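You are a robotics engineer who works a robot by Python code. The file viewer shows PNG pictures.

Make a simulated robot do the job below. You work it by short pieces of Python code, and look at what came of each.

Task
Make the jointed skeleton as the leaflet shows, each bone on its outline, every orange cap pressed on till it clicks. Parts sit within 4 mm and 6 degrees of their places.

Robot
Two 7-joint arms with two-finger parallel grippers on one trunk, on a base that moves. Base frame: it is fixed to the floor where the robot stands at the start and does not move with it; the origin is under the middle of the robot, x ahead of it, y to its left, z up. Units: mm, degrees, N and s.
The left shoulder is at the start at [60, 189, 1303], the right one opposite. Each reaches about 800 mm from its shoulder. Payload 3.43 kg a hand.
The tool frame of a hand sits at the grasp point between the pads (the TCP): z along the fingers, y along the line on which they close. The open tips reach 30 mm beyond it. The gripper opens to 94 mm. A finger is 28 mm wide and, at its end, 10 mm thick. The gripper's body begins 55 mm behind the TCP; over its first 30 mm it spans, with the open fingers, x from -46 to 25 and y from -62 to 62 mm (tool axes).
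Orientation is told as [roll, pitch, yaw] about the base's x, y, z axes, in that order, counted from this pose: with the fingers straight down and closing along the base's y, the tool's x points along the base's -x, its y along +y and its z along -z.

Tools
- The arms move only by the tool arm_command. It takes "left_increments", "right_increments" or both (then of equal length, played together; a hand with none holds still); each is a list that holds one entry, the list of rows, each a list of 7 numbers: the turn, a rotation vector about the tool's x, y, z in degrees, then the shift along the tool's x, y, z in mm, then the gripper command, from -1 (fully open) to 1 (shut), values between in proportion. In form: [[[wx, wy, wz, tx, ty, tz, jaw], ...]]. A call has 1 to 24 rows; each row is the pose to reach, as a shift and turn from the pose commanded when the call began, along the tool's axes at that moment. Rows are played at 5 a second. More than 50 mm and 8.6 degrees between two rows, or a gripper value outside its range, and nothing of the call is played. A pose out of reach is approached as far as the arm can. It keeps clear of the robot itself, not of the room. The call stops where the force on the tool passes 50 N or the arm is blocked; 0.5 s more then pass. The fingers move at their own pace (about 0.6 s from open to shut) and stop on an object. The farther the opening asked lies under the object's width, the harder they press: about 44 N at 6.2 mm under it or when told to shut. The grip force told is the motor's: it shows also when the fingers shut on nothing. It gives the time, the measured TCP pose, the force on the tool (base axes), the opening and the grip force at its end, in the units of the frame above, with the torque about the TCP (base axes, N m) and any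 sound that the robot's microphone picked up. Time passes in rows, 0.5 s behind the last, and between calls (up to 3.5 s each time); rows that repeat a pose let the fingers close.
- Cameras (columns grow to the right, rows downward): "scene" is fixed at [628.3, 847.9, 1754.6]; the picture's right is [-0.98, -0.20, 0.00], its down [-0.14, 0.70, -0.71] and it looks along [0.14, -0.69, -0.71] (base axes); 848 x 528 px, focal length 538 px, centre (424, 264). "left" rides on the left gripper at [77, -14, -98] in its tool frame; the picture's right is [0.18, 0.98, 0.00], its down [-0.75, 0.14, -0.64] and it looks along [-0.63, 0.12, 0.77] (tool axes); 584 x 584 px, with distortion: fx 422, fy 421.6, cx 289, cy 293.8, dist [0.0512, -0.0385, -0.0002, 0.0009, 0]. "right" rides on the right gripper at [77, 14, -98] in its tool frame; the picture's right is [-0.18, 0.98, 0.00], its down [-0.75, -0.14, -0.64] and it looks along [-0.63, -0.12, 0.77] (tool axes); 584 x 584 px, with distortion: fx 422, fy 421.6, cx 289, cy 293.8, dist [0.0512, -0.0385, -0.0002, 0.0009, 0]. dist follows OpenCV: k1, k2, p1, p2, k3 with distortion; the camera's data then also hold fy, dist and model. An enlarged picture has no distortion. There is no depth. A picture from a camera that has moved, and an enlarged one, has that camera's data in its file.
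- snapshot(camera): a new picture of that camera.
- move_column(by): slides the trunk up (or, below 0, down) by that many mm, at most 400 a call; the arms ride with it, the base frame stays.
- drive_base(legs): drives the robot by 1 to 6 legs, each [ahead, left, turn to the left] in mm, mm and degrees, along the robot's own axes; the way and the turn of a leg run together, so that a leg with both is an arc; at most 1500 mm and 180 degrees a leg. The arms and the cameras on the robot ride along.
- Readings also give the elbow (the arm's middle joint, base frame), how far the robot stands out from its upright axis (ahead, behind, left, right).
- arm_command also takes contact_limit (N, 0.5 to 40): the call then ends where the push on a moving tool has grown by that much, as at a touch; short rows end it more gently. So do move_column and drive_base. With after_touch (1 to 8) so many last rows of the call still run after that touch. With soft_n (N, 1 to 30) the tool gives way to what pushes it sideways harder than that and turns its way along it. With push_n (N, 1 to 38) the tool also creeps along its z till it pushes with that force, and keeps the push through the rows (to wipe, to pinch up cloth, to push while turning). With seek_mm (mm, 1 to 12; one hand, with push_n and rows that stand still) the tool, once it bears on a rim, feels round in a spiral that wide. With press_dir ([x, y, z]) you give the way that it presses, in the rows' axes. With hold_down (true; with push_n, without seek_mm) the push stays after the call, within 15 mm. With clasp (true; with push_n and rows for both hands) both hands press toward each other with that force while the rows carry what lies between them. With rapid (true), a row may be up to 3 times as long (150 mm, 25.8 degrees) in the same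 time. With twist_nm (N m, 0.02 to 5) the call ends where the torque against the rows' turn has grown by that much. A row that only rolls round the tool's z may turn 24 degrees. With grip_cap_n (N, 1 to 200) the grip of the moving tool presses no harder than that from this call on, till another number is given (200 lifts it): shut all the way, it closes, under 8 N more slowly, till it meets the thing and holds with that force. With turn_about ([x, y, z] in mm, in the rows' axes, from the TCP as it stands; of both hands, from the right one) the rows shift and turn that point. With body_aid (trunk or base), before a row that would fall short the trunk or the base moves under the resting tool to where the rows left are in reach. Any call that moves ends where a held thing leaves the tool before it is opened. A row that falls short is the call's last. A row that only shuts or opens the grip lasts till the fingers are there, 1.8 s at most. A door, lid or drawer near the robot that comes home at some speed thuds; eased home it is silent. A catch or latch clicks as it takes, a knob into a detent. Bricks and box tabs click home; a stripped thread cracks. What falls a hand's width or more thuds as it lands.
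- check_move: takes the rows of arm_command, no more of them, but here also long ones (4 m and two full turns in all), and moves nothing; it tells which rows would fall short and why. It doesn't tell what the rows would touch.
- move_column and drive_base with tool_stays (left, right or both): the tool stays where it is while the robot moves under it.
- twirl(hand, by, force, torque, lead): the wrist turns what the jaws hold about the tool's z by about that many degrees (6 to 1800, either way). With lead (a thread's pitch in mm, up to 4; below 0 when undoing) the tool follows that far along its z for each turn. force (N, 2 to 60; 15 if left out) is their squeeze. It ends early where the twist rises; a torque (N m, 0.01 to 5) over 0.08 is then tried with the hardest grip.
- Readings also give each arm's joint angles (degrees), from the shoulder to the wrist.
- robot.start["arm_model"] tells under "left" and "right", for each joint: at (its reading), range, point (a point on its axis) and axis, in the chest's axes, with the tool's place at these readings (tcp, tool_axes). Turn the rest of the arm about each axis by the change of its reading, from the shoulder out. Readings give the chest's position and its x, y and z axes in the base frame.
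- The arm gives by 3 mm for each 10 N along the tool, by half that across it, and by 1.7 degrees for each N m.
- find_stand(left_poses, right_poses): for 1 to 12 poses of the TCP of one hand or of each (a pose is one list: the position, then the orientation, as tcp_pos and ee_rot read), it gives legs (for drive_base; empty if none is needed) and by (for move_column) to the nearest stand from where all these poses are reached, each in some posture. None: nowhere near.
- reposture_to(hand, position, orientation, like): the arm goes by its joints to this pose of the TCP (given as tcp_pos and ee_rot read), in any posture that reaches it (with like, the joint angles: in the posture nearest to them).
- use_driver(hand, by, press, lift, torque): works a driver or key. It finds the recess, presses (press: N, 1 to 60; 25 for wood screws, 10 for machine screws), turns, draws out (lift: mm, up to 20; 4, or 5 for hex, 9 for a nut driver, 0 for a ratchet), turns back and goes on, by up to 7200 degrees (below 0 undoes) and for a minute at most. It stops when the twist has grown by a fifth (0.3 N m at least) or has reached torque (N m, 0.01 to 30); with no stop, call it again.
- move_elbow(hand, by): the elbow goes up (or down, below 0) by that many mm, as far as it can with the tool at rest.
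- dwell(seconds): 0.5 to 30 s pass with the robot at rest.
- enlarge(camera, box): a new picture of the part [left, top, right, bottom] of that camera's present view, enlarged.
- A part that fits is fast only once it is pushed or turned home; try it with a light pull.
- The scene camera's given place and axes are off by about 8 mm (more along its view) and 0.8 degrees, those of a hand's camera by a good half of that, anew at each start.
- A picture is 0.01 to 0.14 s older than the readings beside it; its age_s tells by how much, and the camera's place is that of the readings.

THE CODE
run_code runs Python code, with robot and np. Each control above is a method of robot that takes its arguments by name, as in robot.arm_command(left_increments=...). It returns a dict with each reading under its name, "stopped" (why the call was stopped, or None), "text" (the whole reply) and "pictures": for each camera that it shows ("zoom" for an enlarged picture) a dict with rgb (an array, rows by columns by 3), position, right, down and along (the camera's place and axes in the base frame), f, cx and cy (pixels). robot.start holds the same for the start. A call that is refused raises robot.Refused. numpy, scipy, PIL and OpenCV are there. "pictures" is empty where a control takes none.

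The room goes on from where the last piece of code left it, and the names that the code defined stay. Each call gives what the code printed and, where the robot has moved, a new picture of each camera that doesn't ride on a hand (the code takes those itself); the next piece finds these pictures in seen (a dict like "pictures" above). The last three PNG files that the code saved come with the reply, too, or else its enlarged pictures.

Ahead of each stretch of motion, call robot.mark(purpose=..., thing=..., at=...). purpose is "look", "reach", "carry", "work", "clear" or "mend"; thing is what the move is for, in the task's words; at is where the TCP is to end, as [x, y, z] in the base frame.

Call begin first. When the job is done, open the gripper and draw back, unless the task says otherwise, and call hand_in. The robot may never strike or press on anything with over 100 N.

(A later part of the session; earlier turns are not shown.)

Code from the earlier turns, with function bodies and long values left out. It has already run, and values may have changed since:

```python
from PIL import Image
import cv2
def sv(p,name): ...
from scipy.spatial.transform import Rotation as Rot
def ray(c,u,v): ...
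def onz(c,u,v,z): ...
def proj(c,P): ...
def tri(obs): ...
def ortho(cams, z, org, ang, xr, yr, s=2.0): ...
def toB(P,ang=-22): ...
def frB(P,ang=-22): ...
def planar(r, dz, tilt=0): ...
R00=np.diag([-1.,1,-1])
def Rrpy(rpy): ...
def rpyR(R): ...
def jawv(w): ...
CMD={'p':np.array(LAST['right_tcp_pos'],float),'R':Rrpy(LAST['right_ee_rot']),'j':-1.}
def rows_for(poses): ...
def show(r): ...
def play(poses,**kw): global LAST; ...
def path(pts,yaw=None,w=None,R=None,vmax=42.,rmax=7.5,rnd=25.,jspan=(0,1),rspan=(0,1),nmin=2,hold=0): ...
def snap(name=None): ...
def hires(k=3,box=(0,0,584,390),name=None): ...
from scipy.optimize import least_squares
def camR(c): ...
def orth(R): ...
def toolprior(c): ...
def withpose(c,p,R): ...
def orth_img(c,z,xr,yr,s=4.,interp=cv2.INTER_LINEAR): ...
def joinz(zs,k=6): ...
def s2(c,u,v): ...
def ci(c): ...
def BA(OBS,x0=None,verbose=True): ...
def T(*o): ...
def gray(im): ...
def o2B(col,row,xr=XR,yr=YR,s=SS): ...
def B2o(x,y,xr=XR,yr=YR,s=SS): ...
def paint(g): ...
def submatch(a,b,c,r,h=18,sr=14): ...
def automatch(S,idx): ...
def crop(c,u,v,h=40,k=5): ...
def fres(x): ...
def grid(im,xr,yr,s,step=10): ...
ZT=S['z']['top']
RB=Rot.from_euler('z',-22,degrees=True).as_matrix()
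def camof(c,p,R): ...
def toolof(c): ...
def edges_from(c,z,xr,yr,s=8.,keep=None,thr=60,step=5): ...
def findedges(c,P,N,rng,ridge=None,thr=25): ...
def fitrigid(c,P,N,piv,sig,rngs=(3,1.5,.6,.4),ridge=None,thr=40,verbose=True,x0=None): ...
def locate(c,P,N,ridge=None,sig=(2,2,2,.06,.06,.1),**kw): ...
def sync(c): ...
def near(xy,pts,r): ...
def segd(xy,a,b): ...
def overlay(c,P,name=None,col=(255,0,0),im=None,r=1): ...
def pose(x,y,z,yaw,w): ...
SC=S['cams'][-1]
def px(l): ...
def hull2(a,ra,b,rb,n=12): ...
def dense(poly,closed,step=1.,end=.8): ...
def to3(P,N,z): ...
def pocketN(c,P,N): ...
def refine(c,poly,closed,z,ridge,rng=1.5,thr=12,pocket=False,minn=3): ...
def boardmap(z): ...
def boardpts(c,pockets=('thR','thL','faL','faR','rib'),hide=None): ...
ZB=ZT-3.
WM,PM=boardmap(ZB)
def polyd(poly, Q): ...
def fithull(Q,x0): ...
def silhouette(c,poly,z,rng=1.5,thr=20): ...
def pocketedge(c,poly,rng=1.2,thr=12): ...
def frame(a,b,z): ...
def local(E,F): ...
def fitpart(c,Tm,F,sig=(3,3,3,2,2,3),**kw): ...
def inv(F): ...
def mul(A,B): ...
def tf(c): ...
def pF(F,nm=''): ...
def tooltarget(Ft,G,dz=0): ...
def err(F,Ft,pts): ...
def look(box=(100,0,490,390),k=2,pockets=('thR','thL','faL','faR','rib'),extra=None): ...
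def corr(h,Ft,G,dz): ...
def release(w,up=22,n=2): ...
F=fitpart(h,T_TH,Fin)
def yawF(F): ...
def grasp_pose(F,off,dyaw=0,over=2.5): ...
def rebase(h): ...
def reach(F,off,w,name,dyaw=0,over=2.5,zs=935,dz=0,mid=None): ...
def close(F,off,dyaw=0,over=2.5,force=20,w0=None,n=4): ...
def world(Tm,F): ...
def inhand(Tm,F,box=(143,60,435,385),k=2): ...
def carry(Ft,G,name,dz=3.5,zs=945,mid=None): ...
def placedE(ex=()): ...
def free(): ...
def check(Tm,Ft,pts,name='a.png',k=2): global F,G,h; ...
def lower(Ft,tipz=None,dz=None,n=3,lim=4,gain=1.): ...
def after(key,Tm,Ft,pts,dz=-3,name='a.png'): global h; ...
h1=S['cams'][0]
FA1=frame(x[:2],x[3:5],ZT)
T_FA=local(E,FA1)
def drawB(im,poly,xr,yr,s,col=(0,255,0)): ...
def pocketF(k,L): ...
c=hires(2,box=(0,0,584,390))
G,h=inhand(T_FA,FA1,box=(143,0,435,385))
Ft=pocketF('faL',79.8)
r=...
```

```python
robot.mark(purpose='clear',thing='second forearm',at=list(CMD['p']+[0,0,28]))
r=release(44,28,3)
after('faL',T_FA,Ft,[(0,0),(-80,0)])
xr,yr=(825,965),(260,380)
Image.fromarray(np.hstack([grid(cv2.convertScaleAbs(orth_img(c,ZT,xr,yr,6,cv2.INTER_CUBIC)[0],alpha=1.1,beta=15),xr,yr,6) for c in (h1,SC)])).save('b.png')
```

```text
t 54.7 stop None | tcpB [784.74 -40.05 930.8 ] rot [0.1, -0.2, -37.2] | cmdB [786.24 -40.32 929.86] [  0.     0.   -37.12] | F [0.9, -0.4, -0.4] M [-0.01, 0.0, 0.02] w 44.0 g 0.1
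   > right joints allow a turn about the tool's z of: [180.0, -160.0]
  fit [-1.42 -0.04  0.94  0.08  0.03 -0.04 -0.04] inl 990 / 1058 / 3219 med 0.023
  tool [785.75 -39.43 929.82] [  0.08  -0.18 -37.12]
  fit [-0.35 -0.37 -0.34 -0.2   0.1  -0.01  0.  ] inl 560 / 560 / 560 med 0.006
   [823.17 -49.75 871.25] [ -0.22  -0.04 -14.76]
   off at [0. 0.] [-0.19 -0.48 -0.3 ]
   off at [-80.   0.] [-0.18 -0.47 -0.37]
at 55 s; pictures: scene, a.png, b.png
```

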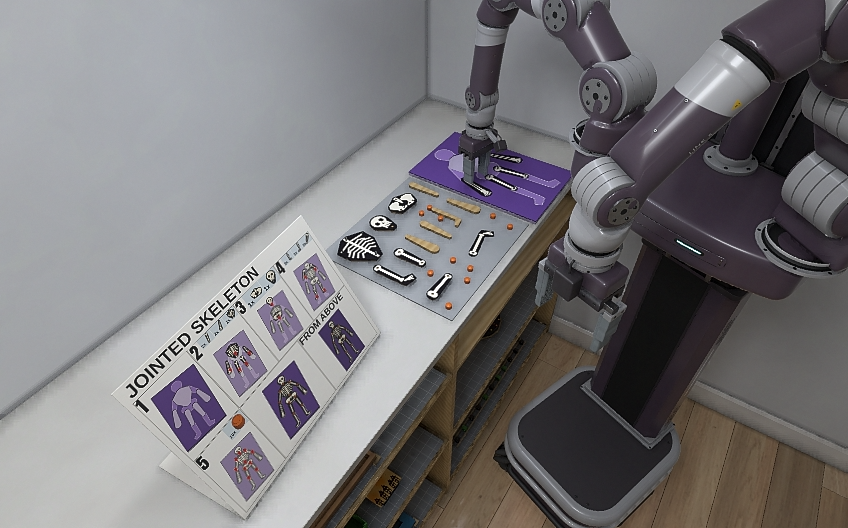

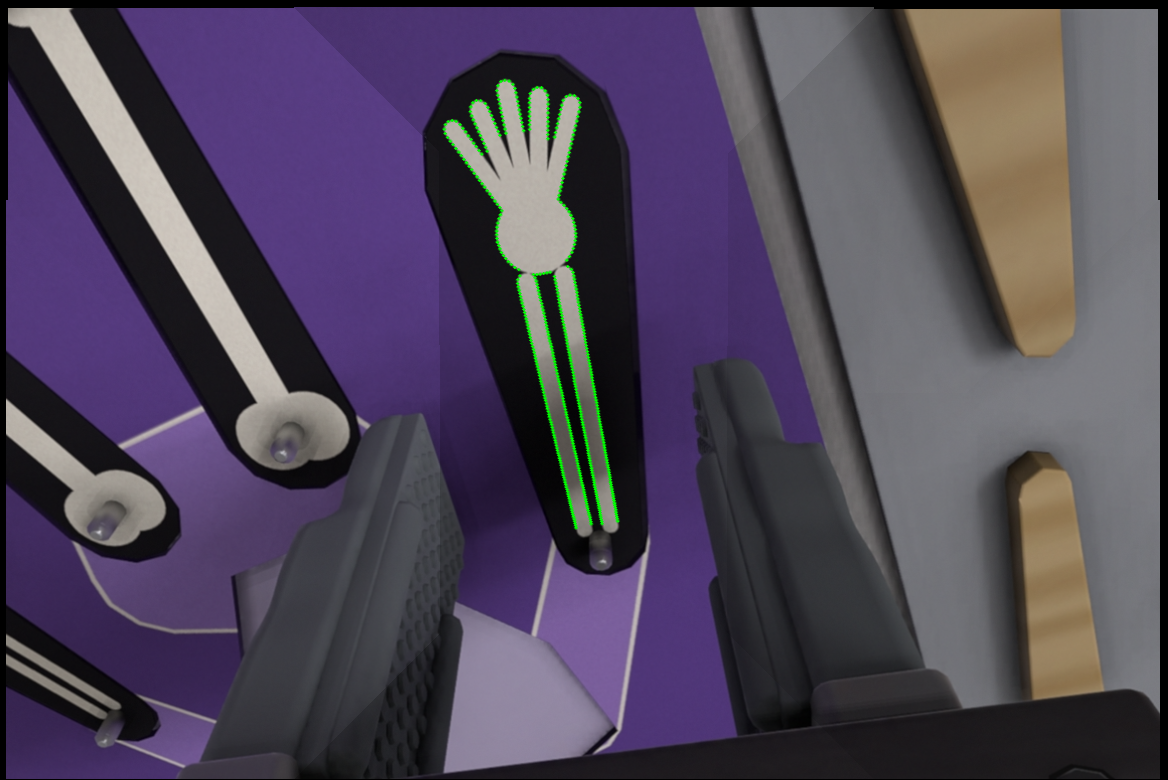

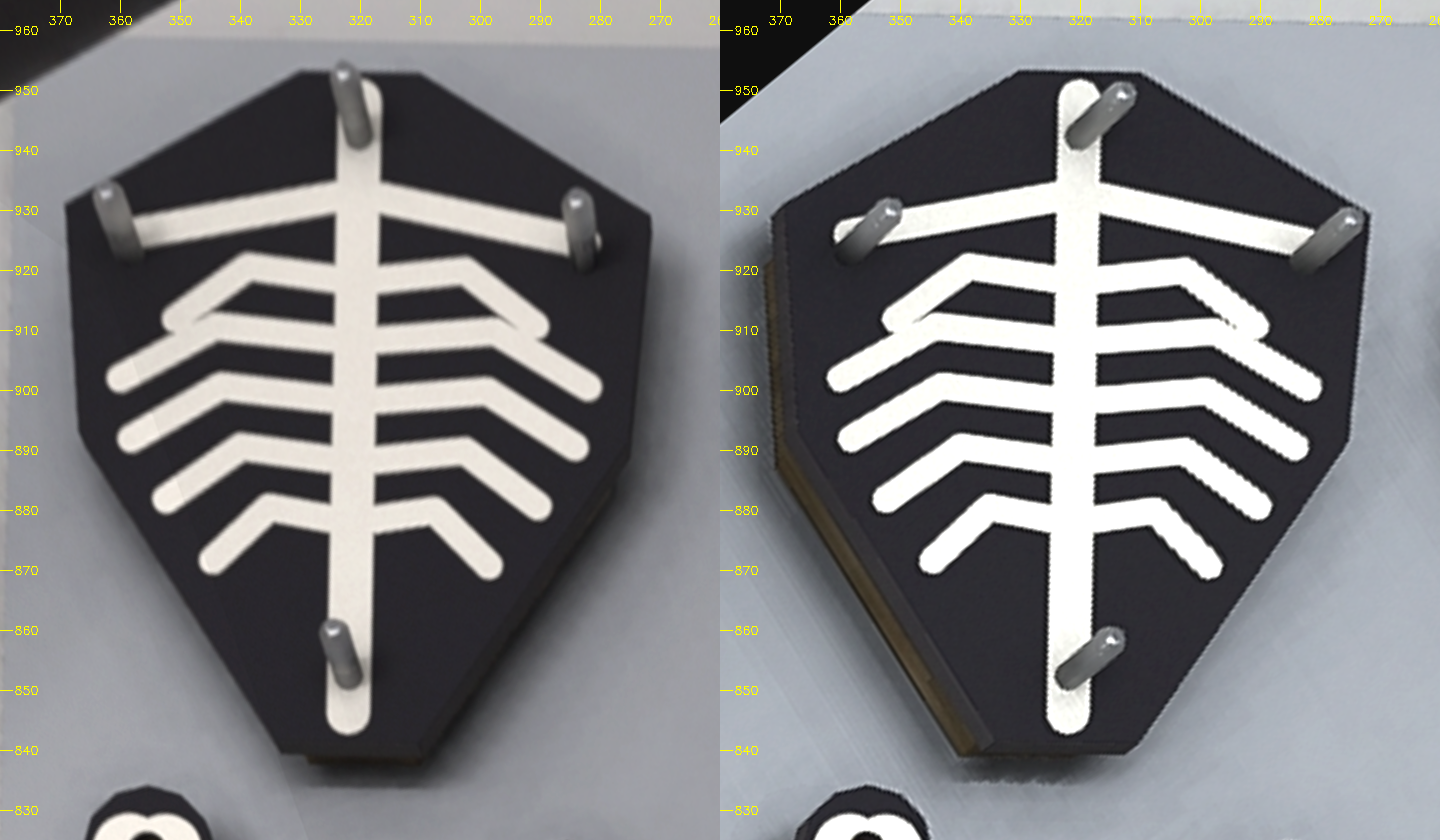

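```python
def rot2(a): a=np.radians(a);return np.array([[np.cos(a),-np.sin(a)],[np.sin(a),np.cos(a)]])
def octa(s):
    # origin 30 mm under the top edge; anticlockwise
    L=[(30,s[0]),(s[1],s[2]),(s[3],s[4]),(s[5],s[6])];return np.array(L+[(x,-y) for x,y in L[::-1]],float)
def place2(poly,x): return poly@rot2(x[2]).T+x[:2]
s0=np.array([10,7,48.8,-30.5,46,-83.5,12]);
f=least_squares(lambda x:polyd(place2(octa(x[3:]),x[:3]),PM['rib'][0])-.82,np.r_[879,-123,-1,s0],loss='cauchy',f_scale=.12);print(f.x,np.median(np.abs(f.fun)))
RIBP,RIBS=f.x[:3],f.x[3:]
x=np.array([923.2,320.5,-1.2])
for rg in (1.2,.7):
    Q=np.r_[silhouette(h1,place2(octa(RIBS),x),ZT,rng=rg),silhouette(SC,place2(octa(RIBS),x),ZT,rng=rg,thr=60)]
    f=least_squares(lambda x:polyd(place2(octa(RIBS),x),Q),x,loss='cauchy',f_scale=.1);x=f.x;print(x,np.median(np.abs(f.fun)),len(Q),np.percentile(f.fun,[10,25,50,75,90]))
def F2d(x,z): return RB@Rot.from_euler('z',x[2],degrees=True).as_matrix(),frB([x[0],x[1],z])
FRIB=F2d(x,ZT);xrib=x
E=edges_from(h1,ZT,(835,960),(265,375),keep=lambda xy:(polyd(place2(octa(RIBS),x),xy)<-2)&~near(xy,[(928,360),(927,283),(947,321),(856,323)],7.5))
T_RIB=local(E,FRIB);print(len(E[0]))
Image.fromarray(np.hstack([drawB(cv2.convertScaleAbs(orth_img(c,ZT,xr,yr,6,cv2.INTER_CUBIC)[0],alpha=1.5,beta=15),place2(octa(RIBS),x),xr,yr,6) for c in (h1,SC)])).save('b.png')
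p,R=grasp_pose(FRIB,(0,0),over=-1.5)
print(robot.check_move(right_increments=[rows_for([(p+[0,0,40],R,-1.),(p,R,-1.)])])['text'])
```

```text
[ 878.07 -122.34   -1.05   10.06    6.89   48.91  -31.37   45.91  -81.92   11.95] 0.031157687104660048
[923.27 320.61  -1.1 ] 0.0802849420737175 759 [-0.22 -0.14 -0.07 -0.02  0.04]
[923.27 320.61  -1.1 ] 0.07461654207634183 753 [-0.2  -0.13 -0.06 -0.01  0.03]
1305
every row is in reach
at 55 s; pictures: scene, b.png
```

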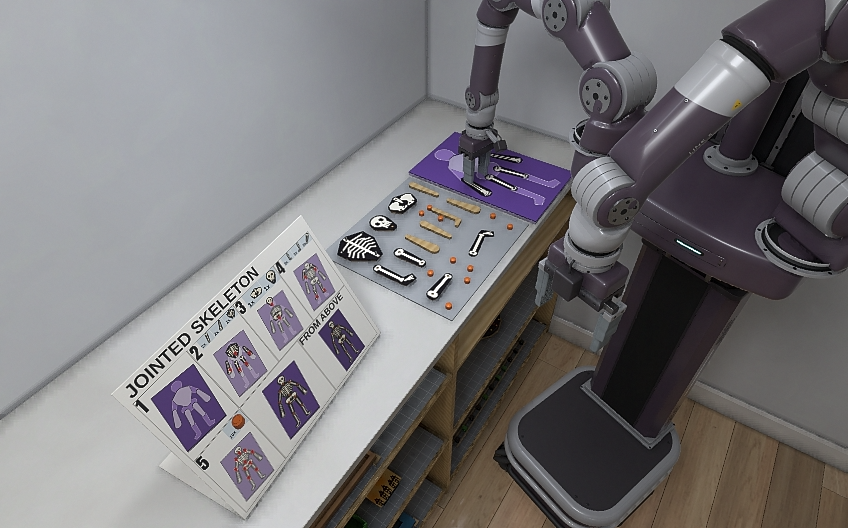

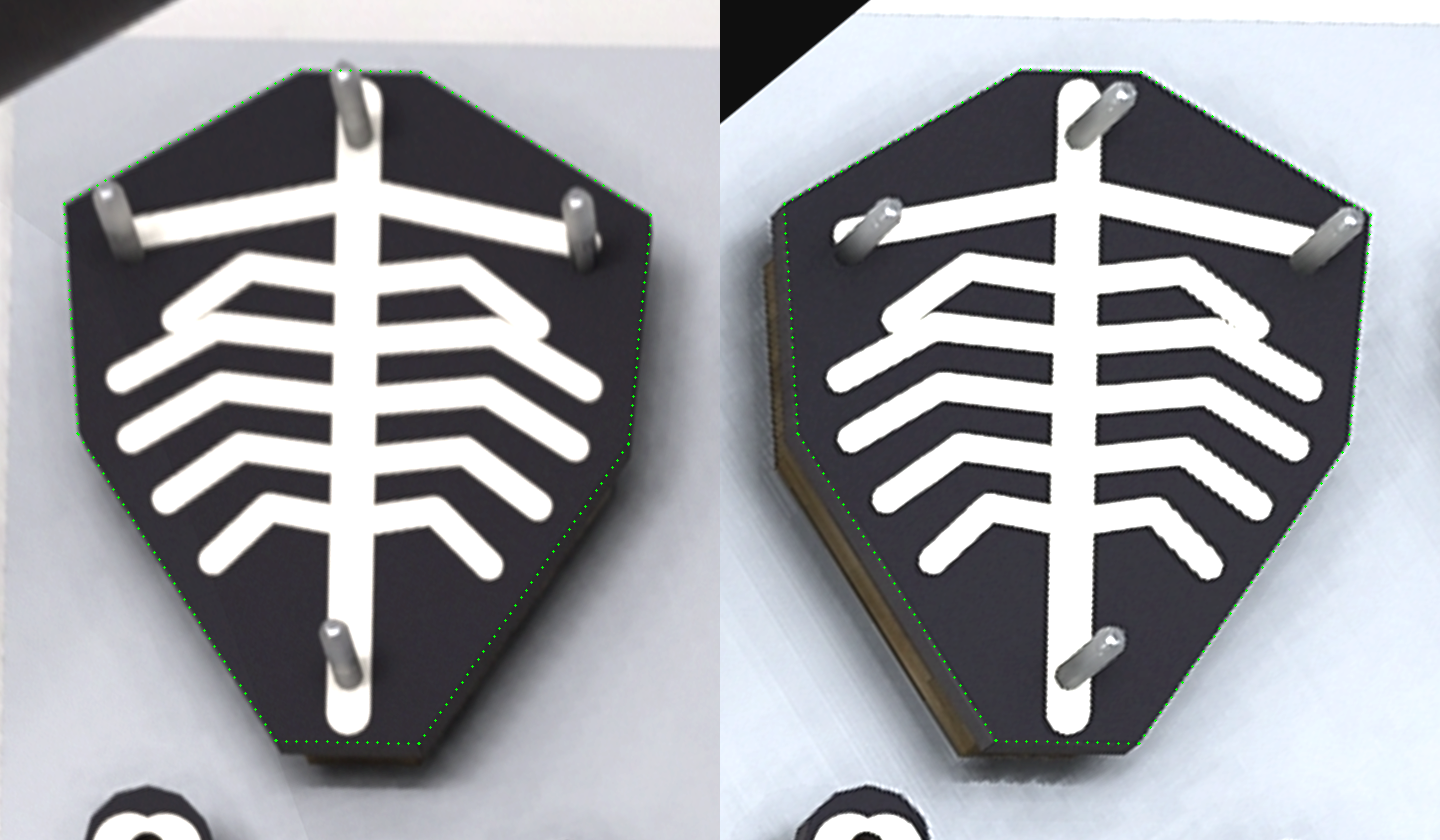

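```python
r=reach(FRIB,(-4,0),93,'ribcage',over=-2.2,zs=938)
c=hires(3,box=(0,0,584,390));h=locate(c,*world(T_RIB,FRIB));overlay(h,world(T_RIB,FRIB)[0],'a.png');print(toB(grasp_pose(FRIB,(-4,0),over=-1.5)[0]),r['right_joint angles']);HRIB=h
```

```text
t 57.8 stop None | tcpB [919.4  321.53 906.5 ] rot [-0.2, -0.2, -23.1] | cmdB [919.27 320.69 906.75] [  0.    0.  -23.1] | F [0.3, 0.0, -0.1] M [0.0, -0.03, -0.01] w 93.1 g 0.1
   > right joints allow a turn about the tool's z of: [140.0, -200.0]
  fit [ 0.17 -0.15 -0.1  -0.01  0.03  0.01  0.14] inl 1282 / 1285 / 1305 med 0.017
  tool [919.48 321.22 906.55] [ -0.21  -0.2  -23.1 ]
[919.27 320.69 906.05] [43.2, 80.3, 6.6, 53.7, -0.4, 39.2, 28.0]
at 58 s; pictures: scene, a.png
```

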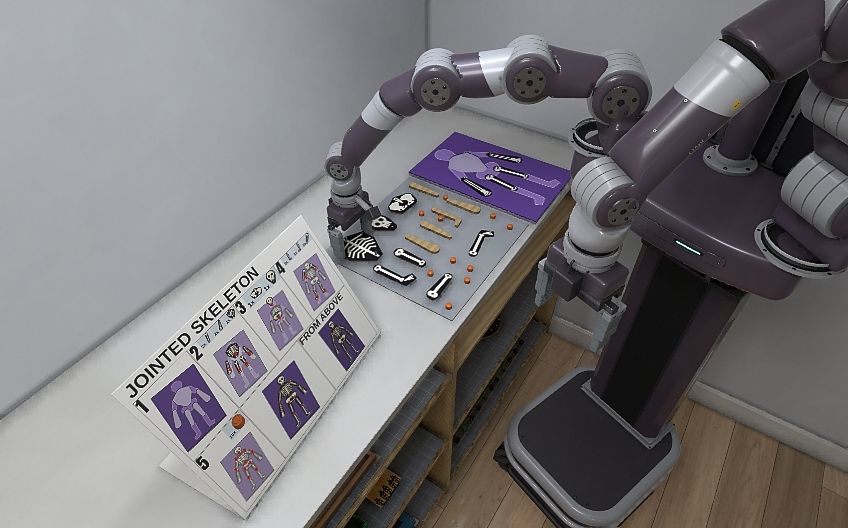

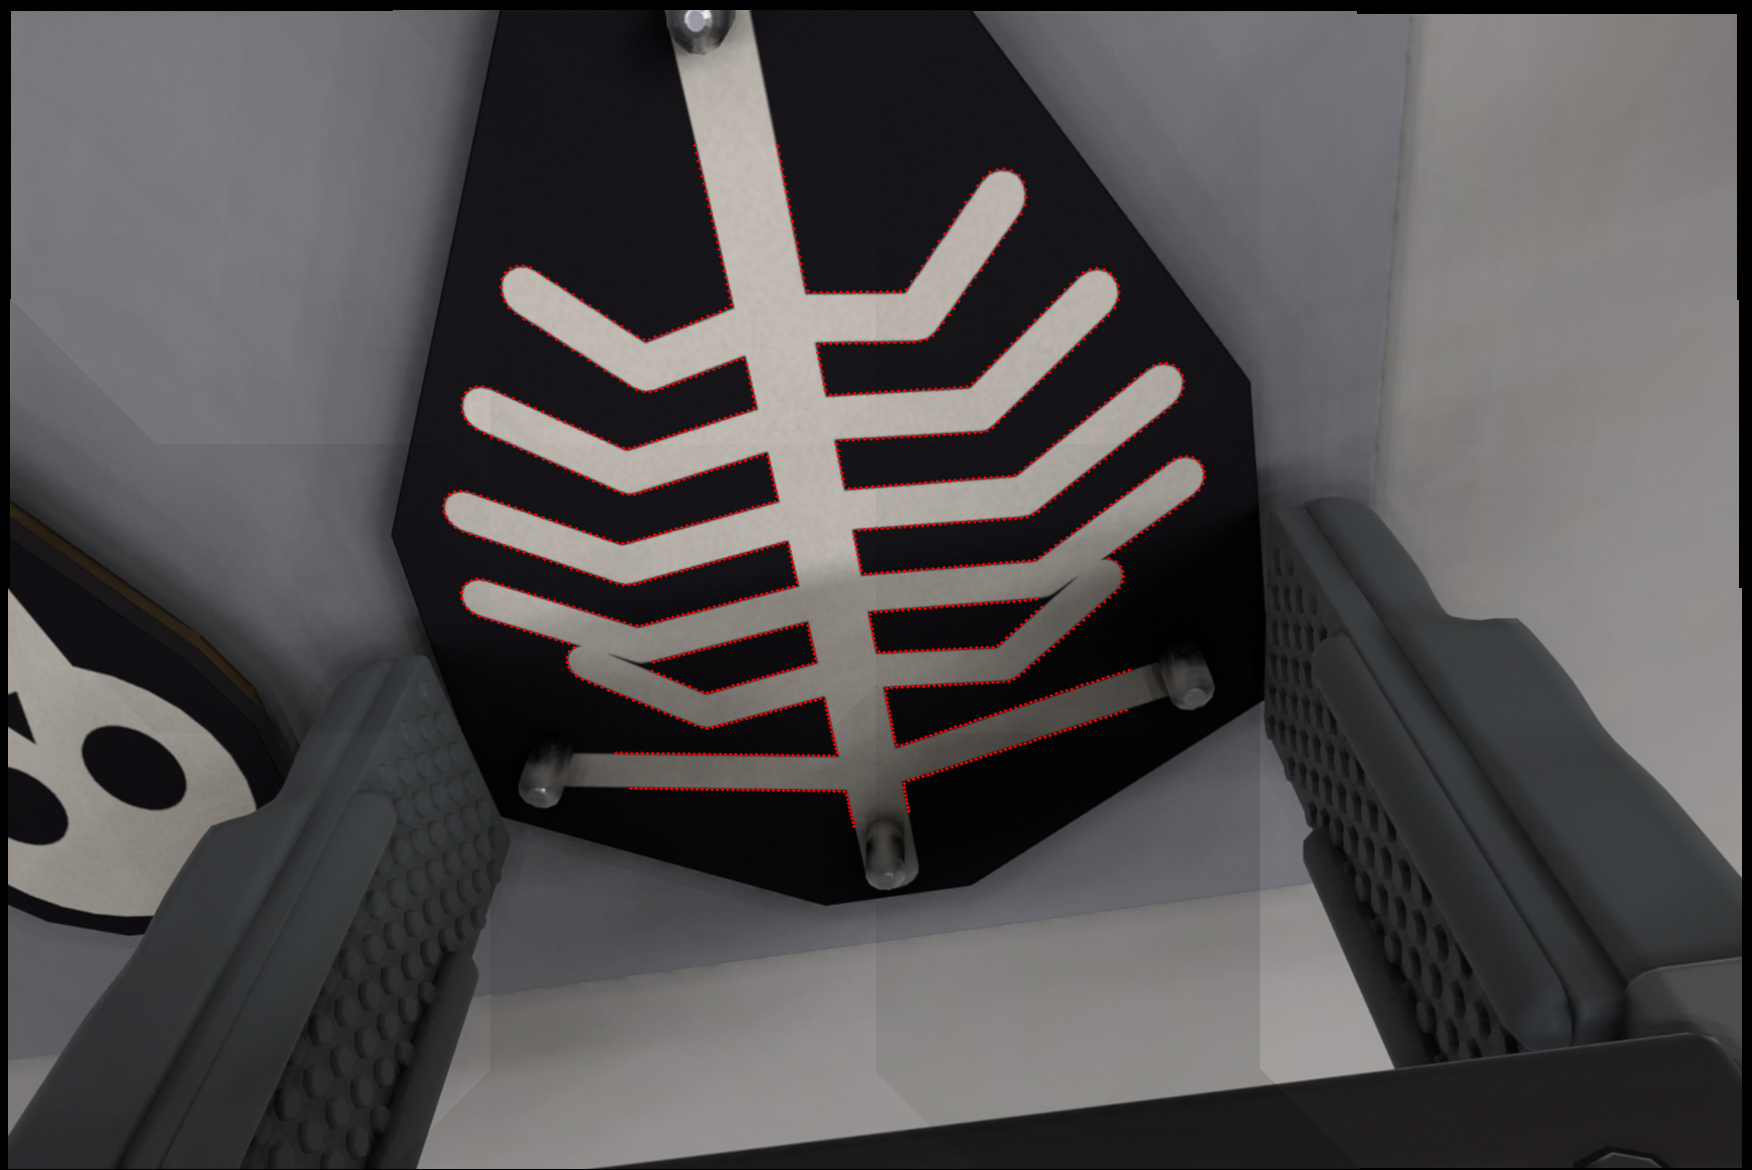

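```python
E=edges_from(h,ZT,(850,960),(265,375),thr=35,keep=lambda xy:(polyd(place2(octa(RIBS),xrib),xy)<-2)&~near(xy,[(926,360),(925,281),(947,321),(853,322)],7.5))
T_RIB=local(E,FRIB);print(len(E[0]))
for uv,q in [((696,20),(852.6,322)),((541,796),(922.5,282.5)),((1193,698),(924,358.5)),((885,879),(943,320.2))]:
    print([((onz(h,*uv,ZT+d)-FRIB[1])@FRIB[0])[:2].round(2).tolist() for d in (9,10,11)])
x=xrib
for rg in (.7,):
    Q=silhouette(h,place2(octa(RIBS),x),ZT,rng=rg)
    f=least_squares(lambda x:polyd(place2(octa(RIBS),x[:3]),Q)-x[3],np.r_[x,0],loss='cauchy',f_scale=.1);print(f.x,np.median(np.abs(f.fun)),len(Q))
rebase(h)
r=close(FRIB,(-4,0),over=-1.5,w0=88,force=30)
G,h=inhand(T_RIB,FRIB,box=(0,0,584,390));overlay(h,world(T_RIB,FRIB)[0],'a.png');
```

```text
1314
[[-70.83, -0.05], [-70.91, 0.07], [-70.98, 0.2]]
[[-0.44, -37.84], [-1.1, -37.4], [-1.76, -36.97]]
[[-0.23, 38.04], [-0.89, 37.85], [-1.55, 37.65]]
[[19.44, -0.1], [18.62, 0.02], [17.8, 0.14]]
[923.37 320.62  -1.04  -0.06] 0.05022852777371229 458
t 59.6 stop None | tcpB [919.24 319.52 905.5 ] rot [-0.4, 0.0, -23.2] | cmdB [919.27 320.69 906.05] [  0.    0.  -23.1] | F [0.1, -0.1, 0.9] M [0.01, -0.01, 0.0] w 79.4 g 26.3
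   > right joints allow a turn about the tool's z of: [140.0, -200.0]
  fit [-0.04 -0.96 -0.56 -0.12  0.13 -0.5  -0.02] inl 1314 / 1314 / 1314 med 0.004
  tool [919.52 320.8  905.69] [ -0.23  -0.06 -22.63]
  G [-3.72 -0.03 31.14] [ 0.23  0.06 -0.46]
at 60 s; pictures: scene, a.png
```

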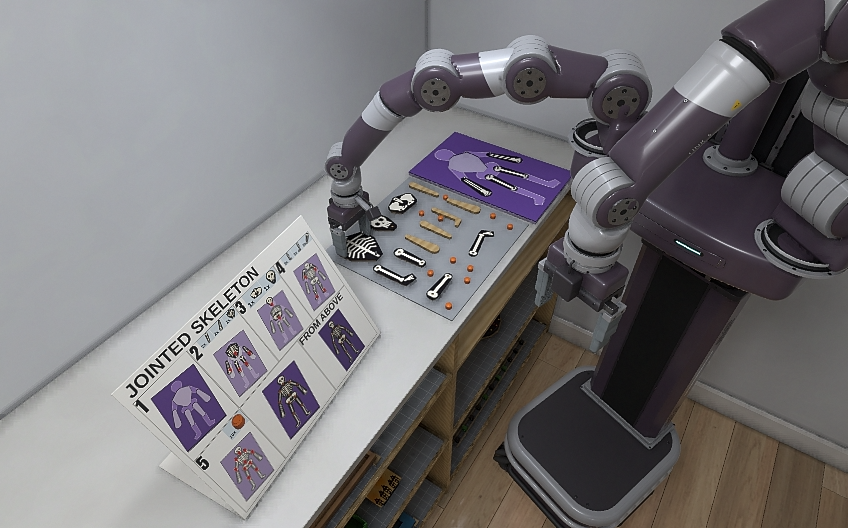

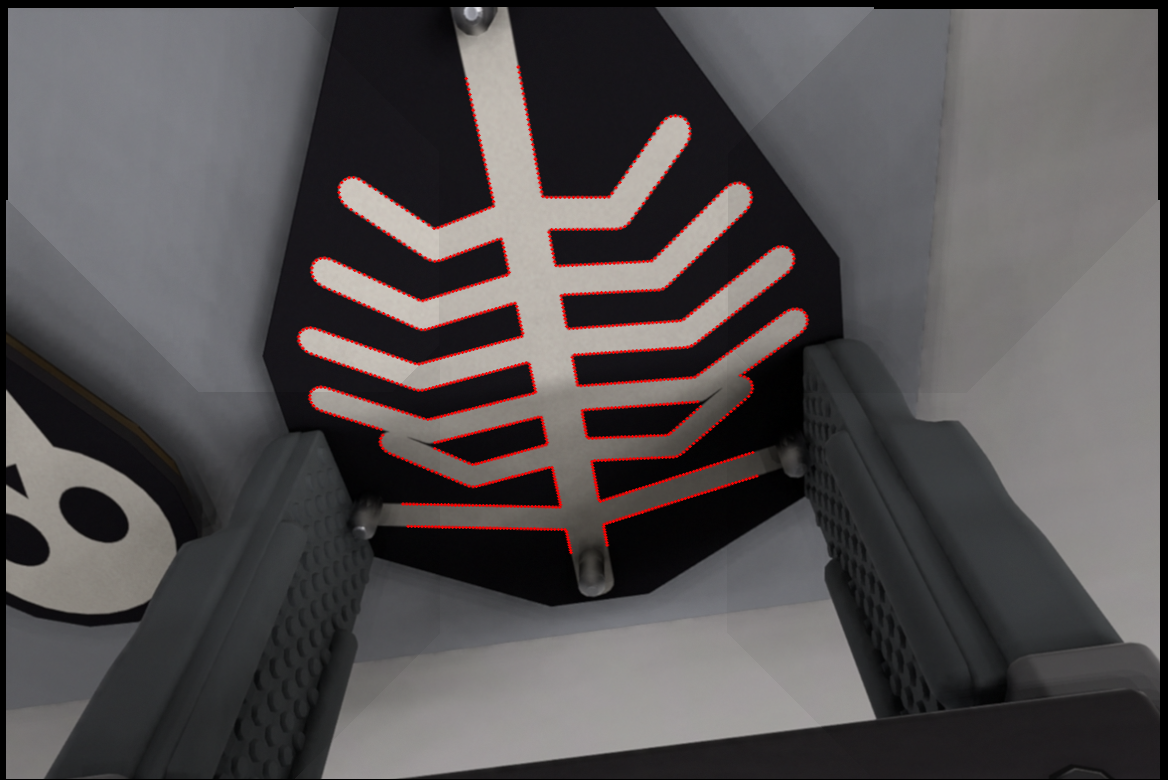

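```python
Ft=F2d(RIBP,ZB)
robot.mark(purpose='carry',thing='ribcage',at=list(tooltarget(Ft,G)[0]))
p0=CMD['p'].copy()
r=play(path([p0+[0,0,22],p0+frB((-4,-25,40))],vmax=25,rnd=15))
c=hires(2,box=(0,0,584,390));h=camof(c,*toolprior(c));F=fitpart(h,T_RIB,mul(tf(h),G));G=mul(inv(tf(h)),F);pF(F);print(G[1],Rot.from_matrix(R00@G[0]).as_euler('xyz',degrees=True))
overlay(h,world(T_RIB,F)[0],'a.png');
```

```text
t 60.7 stop None | tcpB [914.24 293.99 946.1 ] rot [-0.4, 0.1, -23.2] | cmdB [915.27 295.69 946.05] [  0.    0.  -23.1] | F [-0.1, 0.5, 0.1] M [-0.01, -0.01, 0.01] w 79.4 g 25.6
   > right joints allow a turn about the tool's z of: [140.0, -190.0]
  fit [-0.    0.   -0.   -0.    0.    0.   -0.02] inl 1314 / 1314 / 1314 med 0.004
   [918.68 294.33 914.44] [-0.1   0.17 -1.62]
[-3.72 -0.02 31.15] [ 0.23  0.06 -0.46]
at 61 s; pictures: scene, a.png
```

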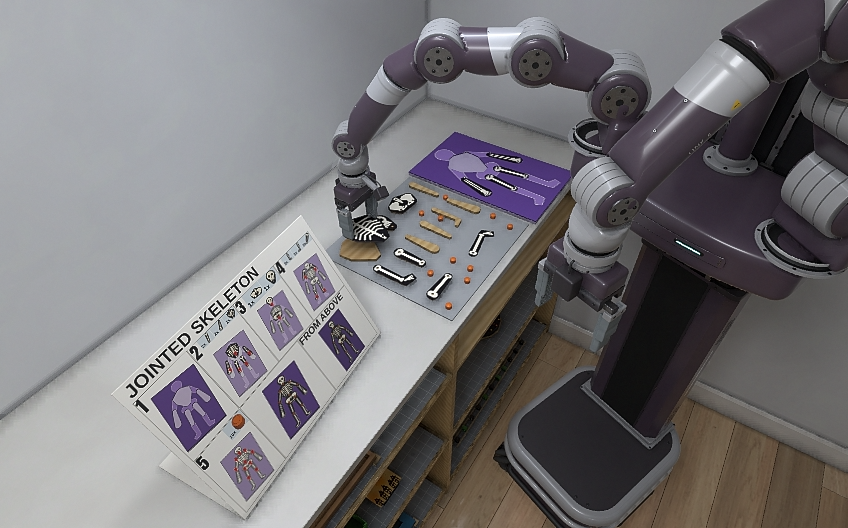

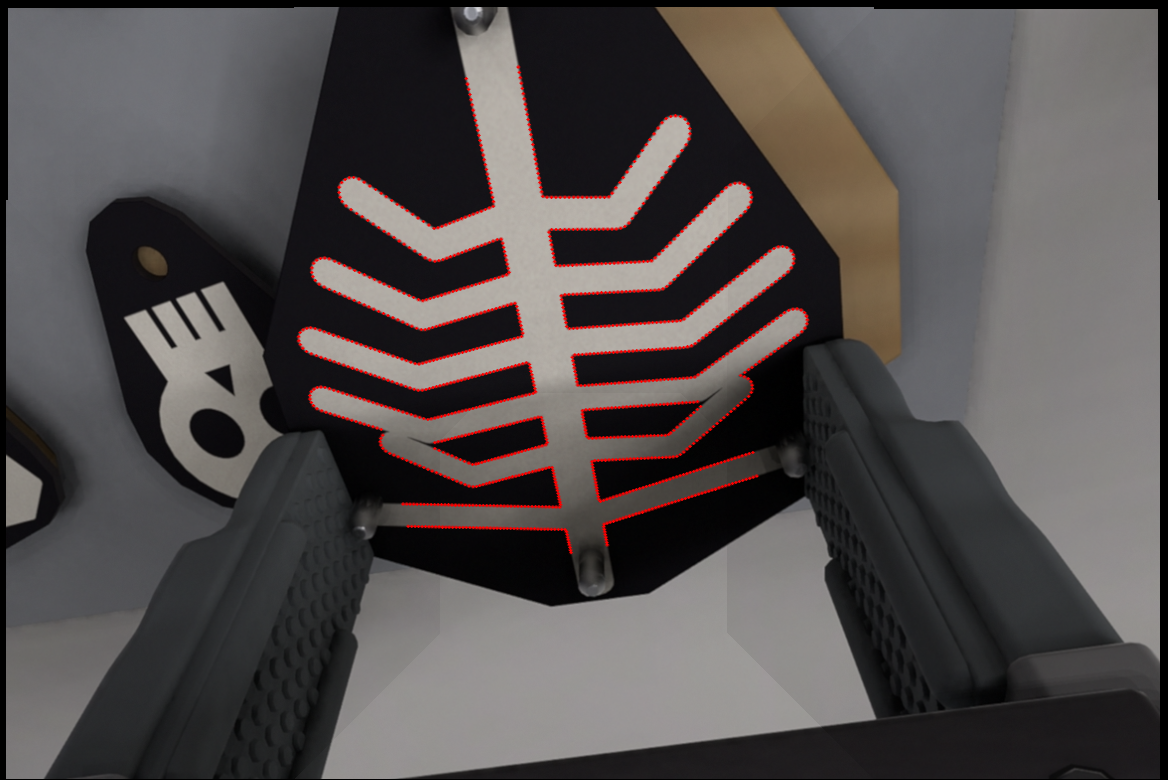

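```python
p,R=tooltarget(Ft,G,6);R=Rrpy([0,0,rpyR(R)[2]])
r=play(path([np.r_[p[:2],942],p],R=R,rnd=28))
RP=[(0,0),(-80,0),(0,48),(0,-48)]
check(T_RIB,Ft,RP,k=3)
```

```text
t 64.9 stop None | tcpB [ 874.11 -123.23  910.1 ] rot [0.0, 0.0, -22.5] | cmdB [ 874.32 -122.15  908.7 ] [  0.     0.   -22.59] | F [-0.7, 0.7, -0.4] M [-0.02, -0.01, -0.01] w 79.4 g 26.3
   > right joints allow a turn about the tool's z of: [200.0, -140.0]
  fit [-1.24  0.47  0.96 -0.01  0.01  0.08  0.05] inl 489 / 551 / 3552 med 0.022
  tool [ 875.54 -122.85  909.15] [ -0.01  -0.02 -22.59]
  fit [ 0.04 -0.    0.05  0.02  0.03  0.    0.  ] inl 1314 / 1314 / 1314 med 0.003
   [ 879.32 -122.9   878.04] [ 0.22  0.07 -1.04]
   off at [0. 0.] [ 1.25 -0.56  6.49]
   off at [-80.   0.] [ 1.25 -0.58  6.58]
   off at [ 0. 48.] [ 1.24 -0.56  6.67]
   off at [  0. -48.] [ 1.25 -0.56  6.3 ]
  G [-3.76 -0.01 31.11]
at 65 s; pictures: scene, a.png
```

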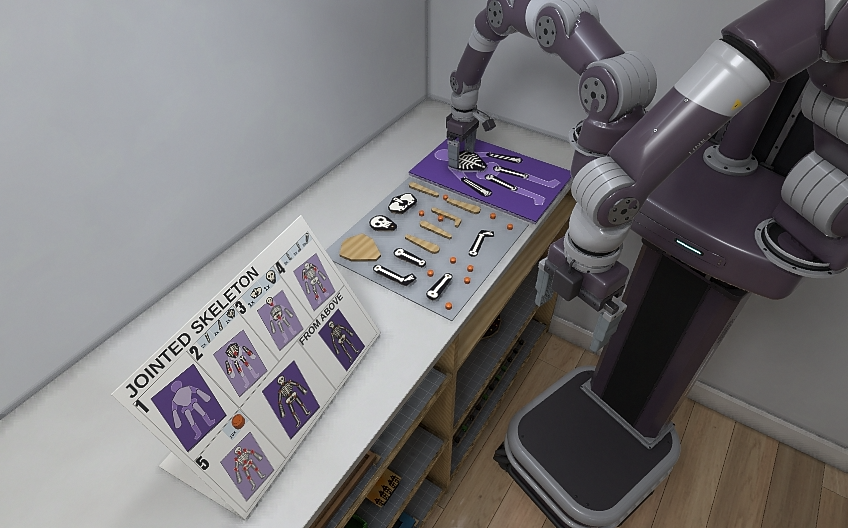

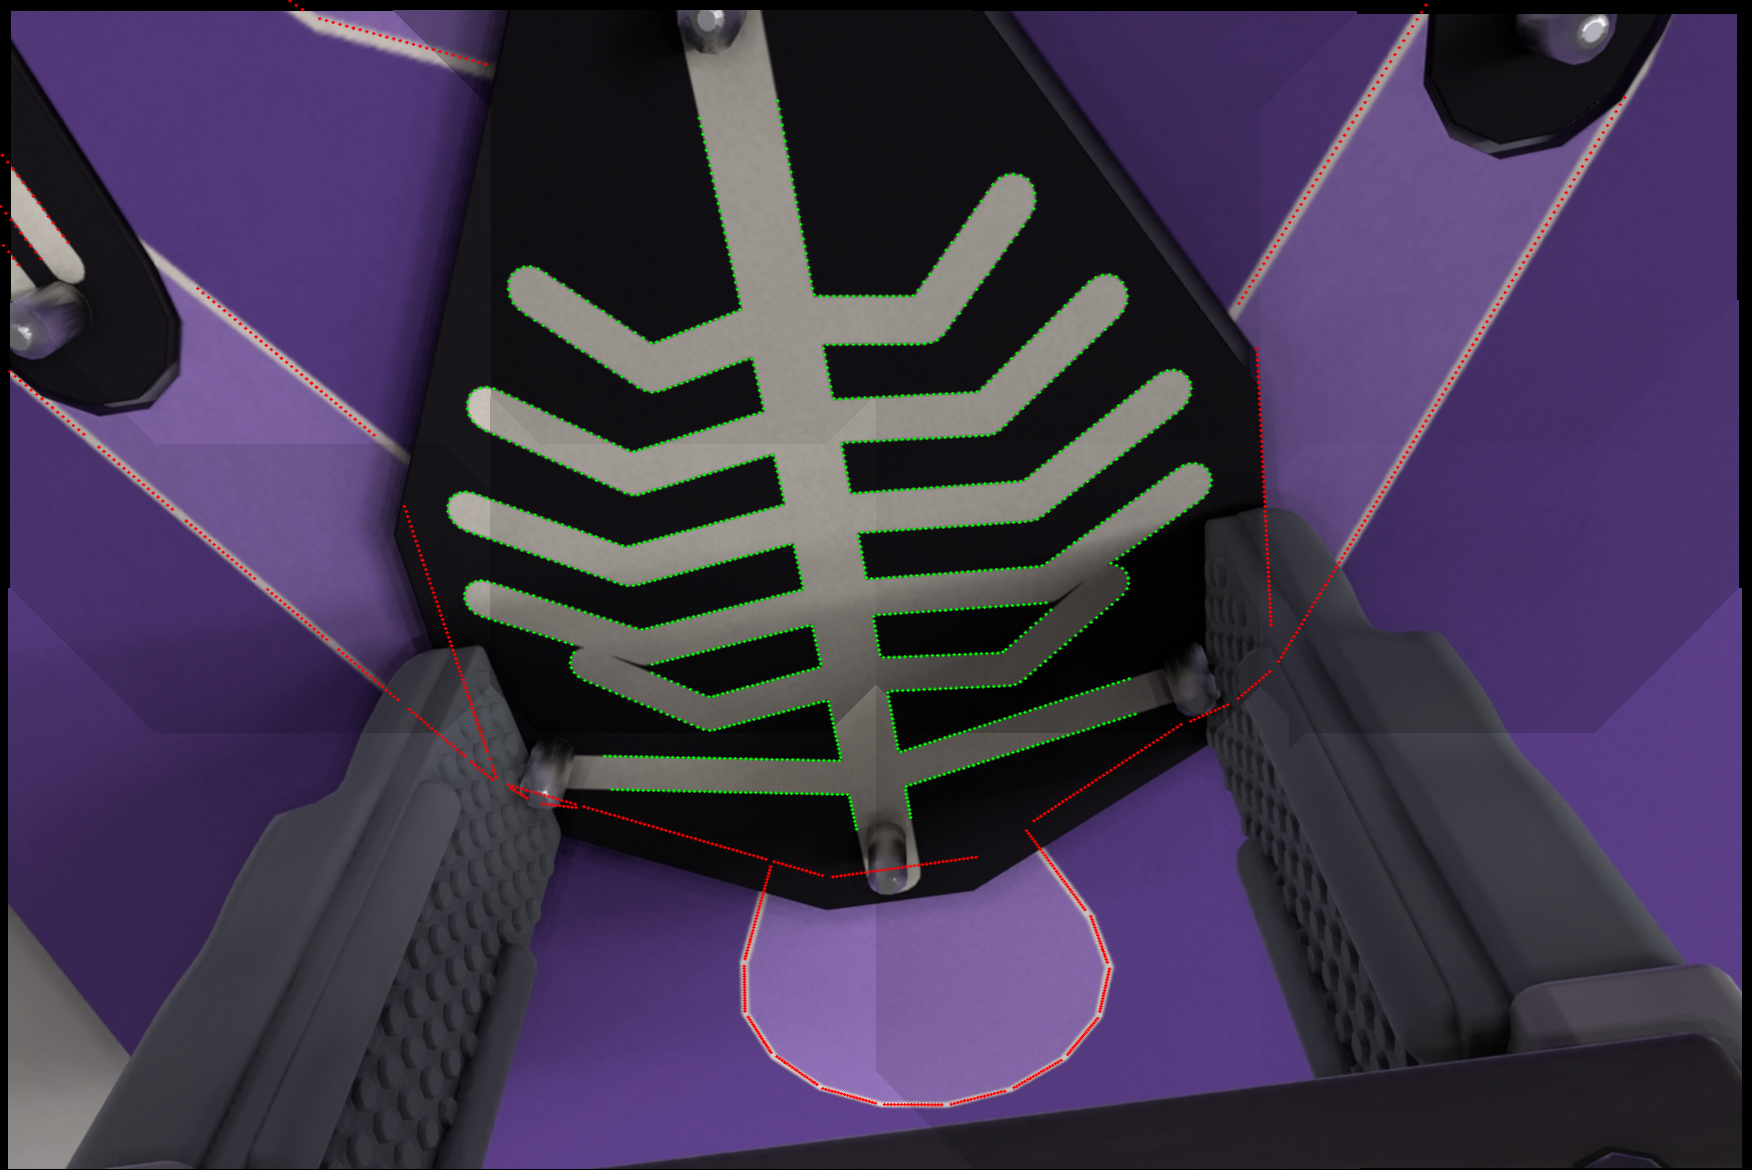

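```python
def offs(Ft,pts): return np.array([RB.T@(F[0]@np.r_[q,0]+F[1]-Ft[0]@np.r_[q,0]-Ft[1]) for q in pts])
r=lower(Ft,dz=3.9,gain=.9)
check(T_RIB,Ft,RP)
if np.linalg.norm(offs(Ft,RP)[:,:2],axis=1).max()<.6:
    r=lower(Ft,dz=-.3,gain=.5,n=4,lim=3)
    check(T_RIB,Ft,RP)
```

```text
t 65.8 stop None | tcpB [ 872.62 -121.67  907.8 ] rot [0.0, 0.0, -22.5] | cmdB [ 874.39 -122.23  906.56] [  0.     0.   -22.59] | F [0.0, -0.3, -0.7] M [-0.01, -0.04, -0.01] w 79.4 g 26.8
   > right joints allow a turn about the tool's z of: [190.0, -140.0]
  fit [-0.83  0.39  0.87  0.02  0.04  0.05  0.12] inl 479 / 533 / 3552 med 0.022
  tool [ 874.14 -121.56  906.76] [ -0.    -0.02 -22.58]
  fit [-0.01 -0.01 -0.06 -0.01 -0.04 -0.   -0.02] inl 1314 / 1314 / 1314 med 0.005
   [ 877.91 -121.62  875.6 ] [ 0.23  0.03 -1.04]
   off at [0. 0.] [-0.16  0.72  4.05]
   off at [-80.   0.] [-0.16  0.7   4.09]
   off at [ 0. 48.] [-0.17  0.72  4.25]
   off at [  0. -48.] [-0.15  0.72  3.86]
  G [-3.76 -0.02 31.16]
at 66 s; pictures: scene, a.png
```

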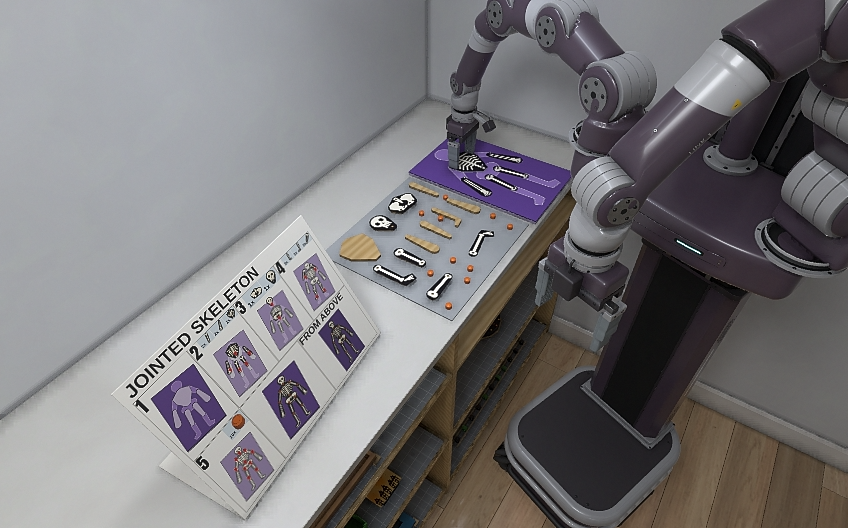

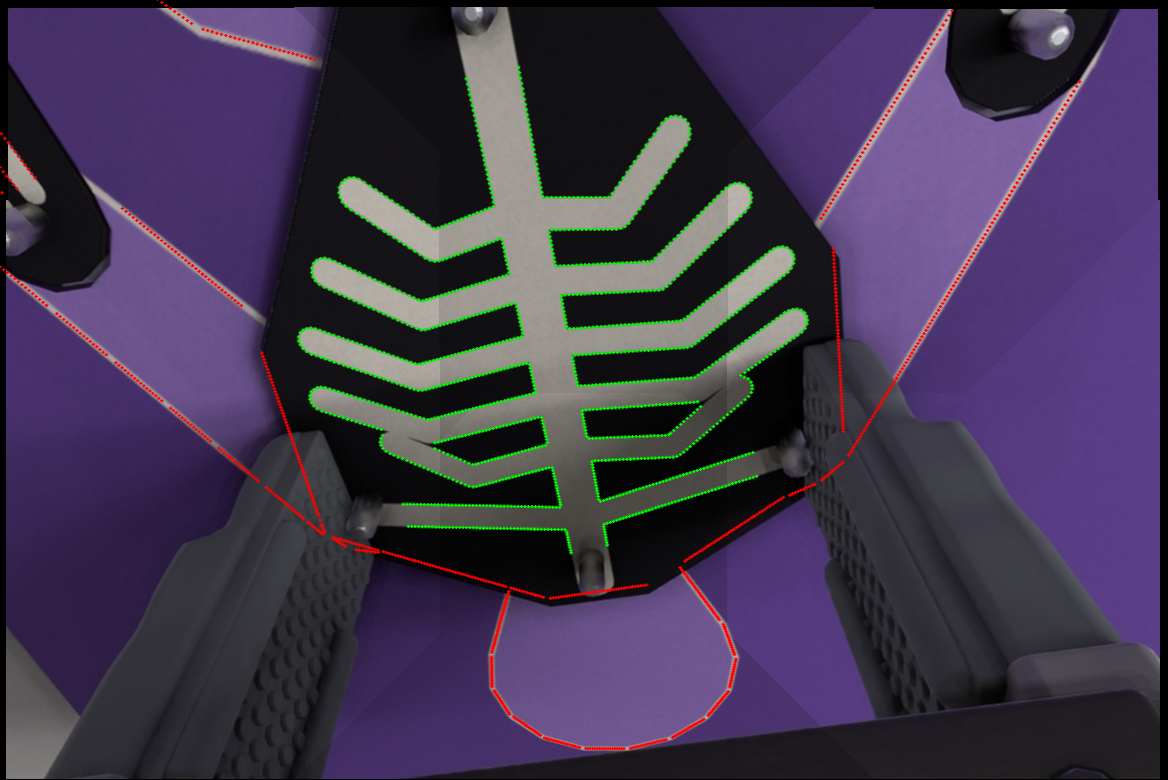

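```python
p,R=corr(h,Ft,G,0);p0=CMD['p'].copy();p[:2]=p0[:2]+.85*(p[:2]-p0[:2])
r=play([(p+[0,0,d],R,1.) for d in (3.8,2.8,1.8,.8,0)],contact_limit=3)
check(T_RIB,Ft,RP)
```

```text
t 67.1 stop None | tcpB [ 873.48 -123.26  902.  ] rot [0.0, 0.0, -22.5] | cmdB [ 874.27 -122.06  902.71] [  0.     0.   -22.59] | F [-0.6, 0.2, -0.2] M [-0.04, -0.01, -0.02] w 79.4 g 26.7
   > right joints allow a turn about the tool's z of: [200.0, -140.0]
  fit [-1.   -0.42 -0.69  0.    0.04  0.06  0.04] inl 593 / 652 / 3552 med 0.034
  tool [ 874.45 -121.79  902.57] [ -0.06  -0.03 -22.6 ]
  fit [ 0.   -0.   -0.   -0.   -0.    0.   -0.02] inl 1314 / 1314 / 1314 med 0.005
   [ 878.22 -121.89  871.42] [ 0.17  0.02 -1.06]
   off at [0. 0.] [ 0.15  0.45 -0.13]
   off at [-80.   0.] [ 0.15  0.46 -0.1 ]
   off at [ 0. 48.] [0.16 0.45 0.01]
   off at [  0. -48.] [ 0.15  0.45 -0.28]
  G [-3.76 -0.02 31.16]
at 67 s; pictures: scene, a.png
```

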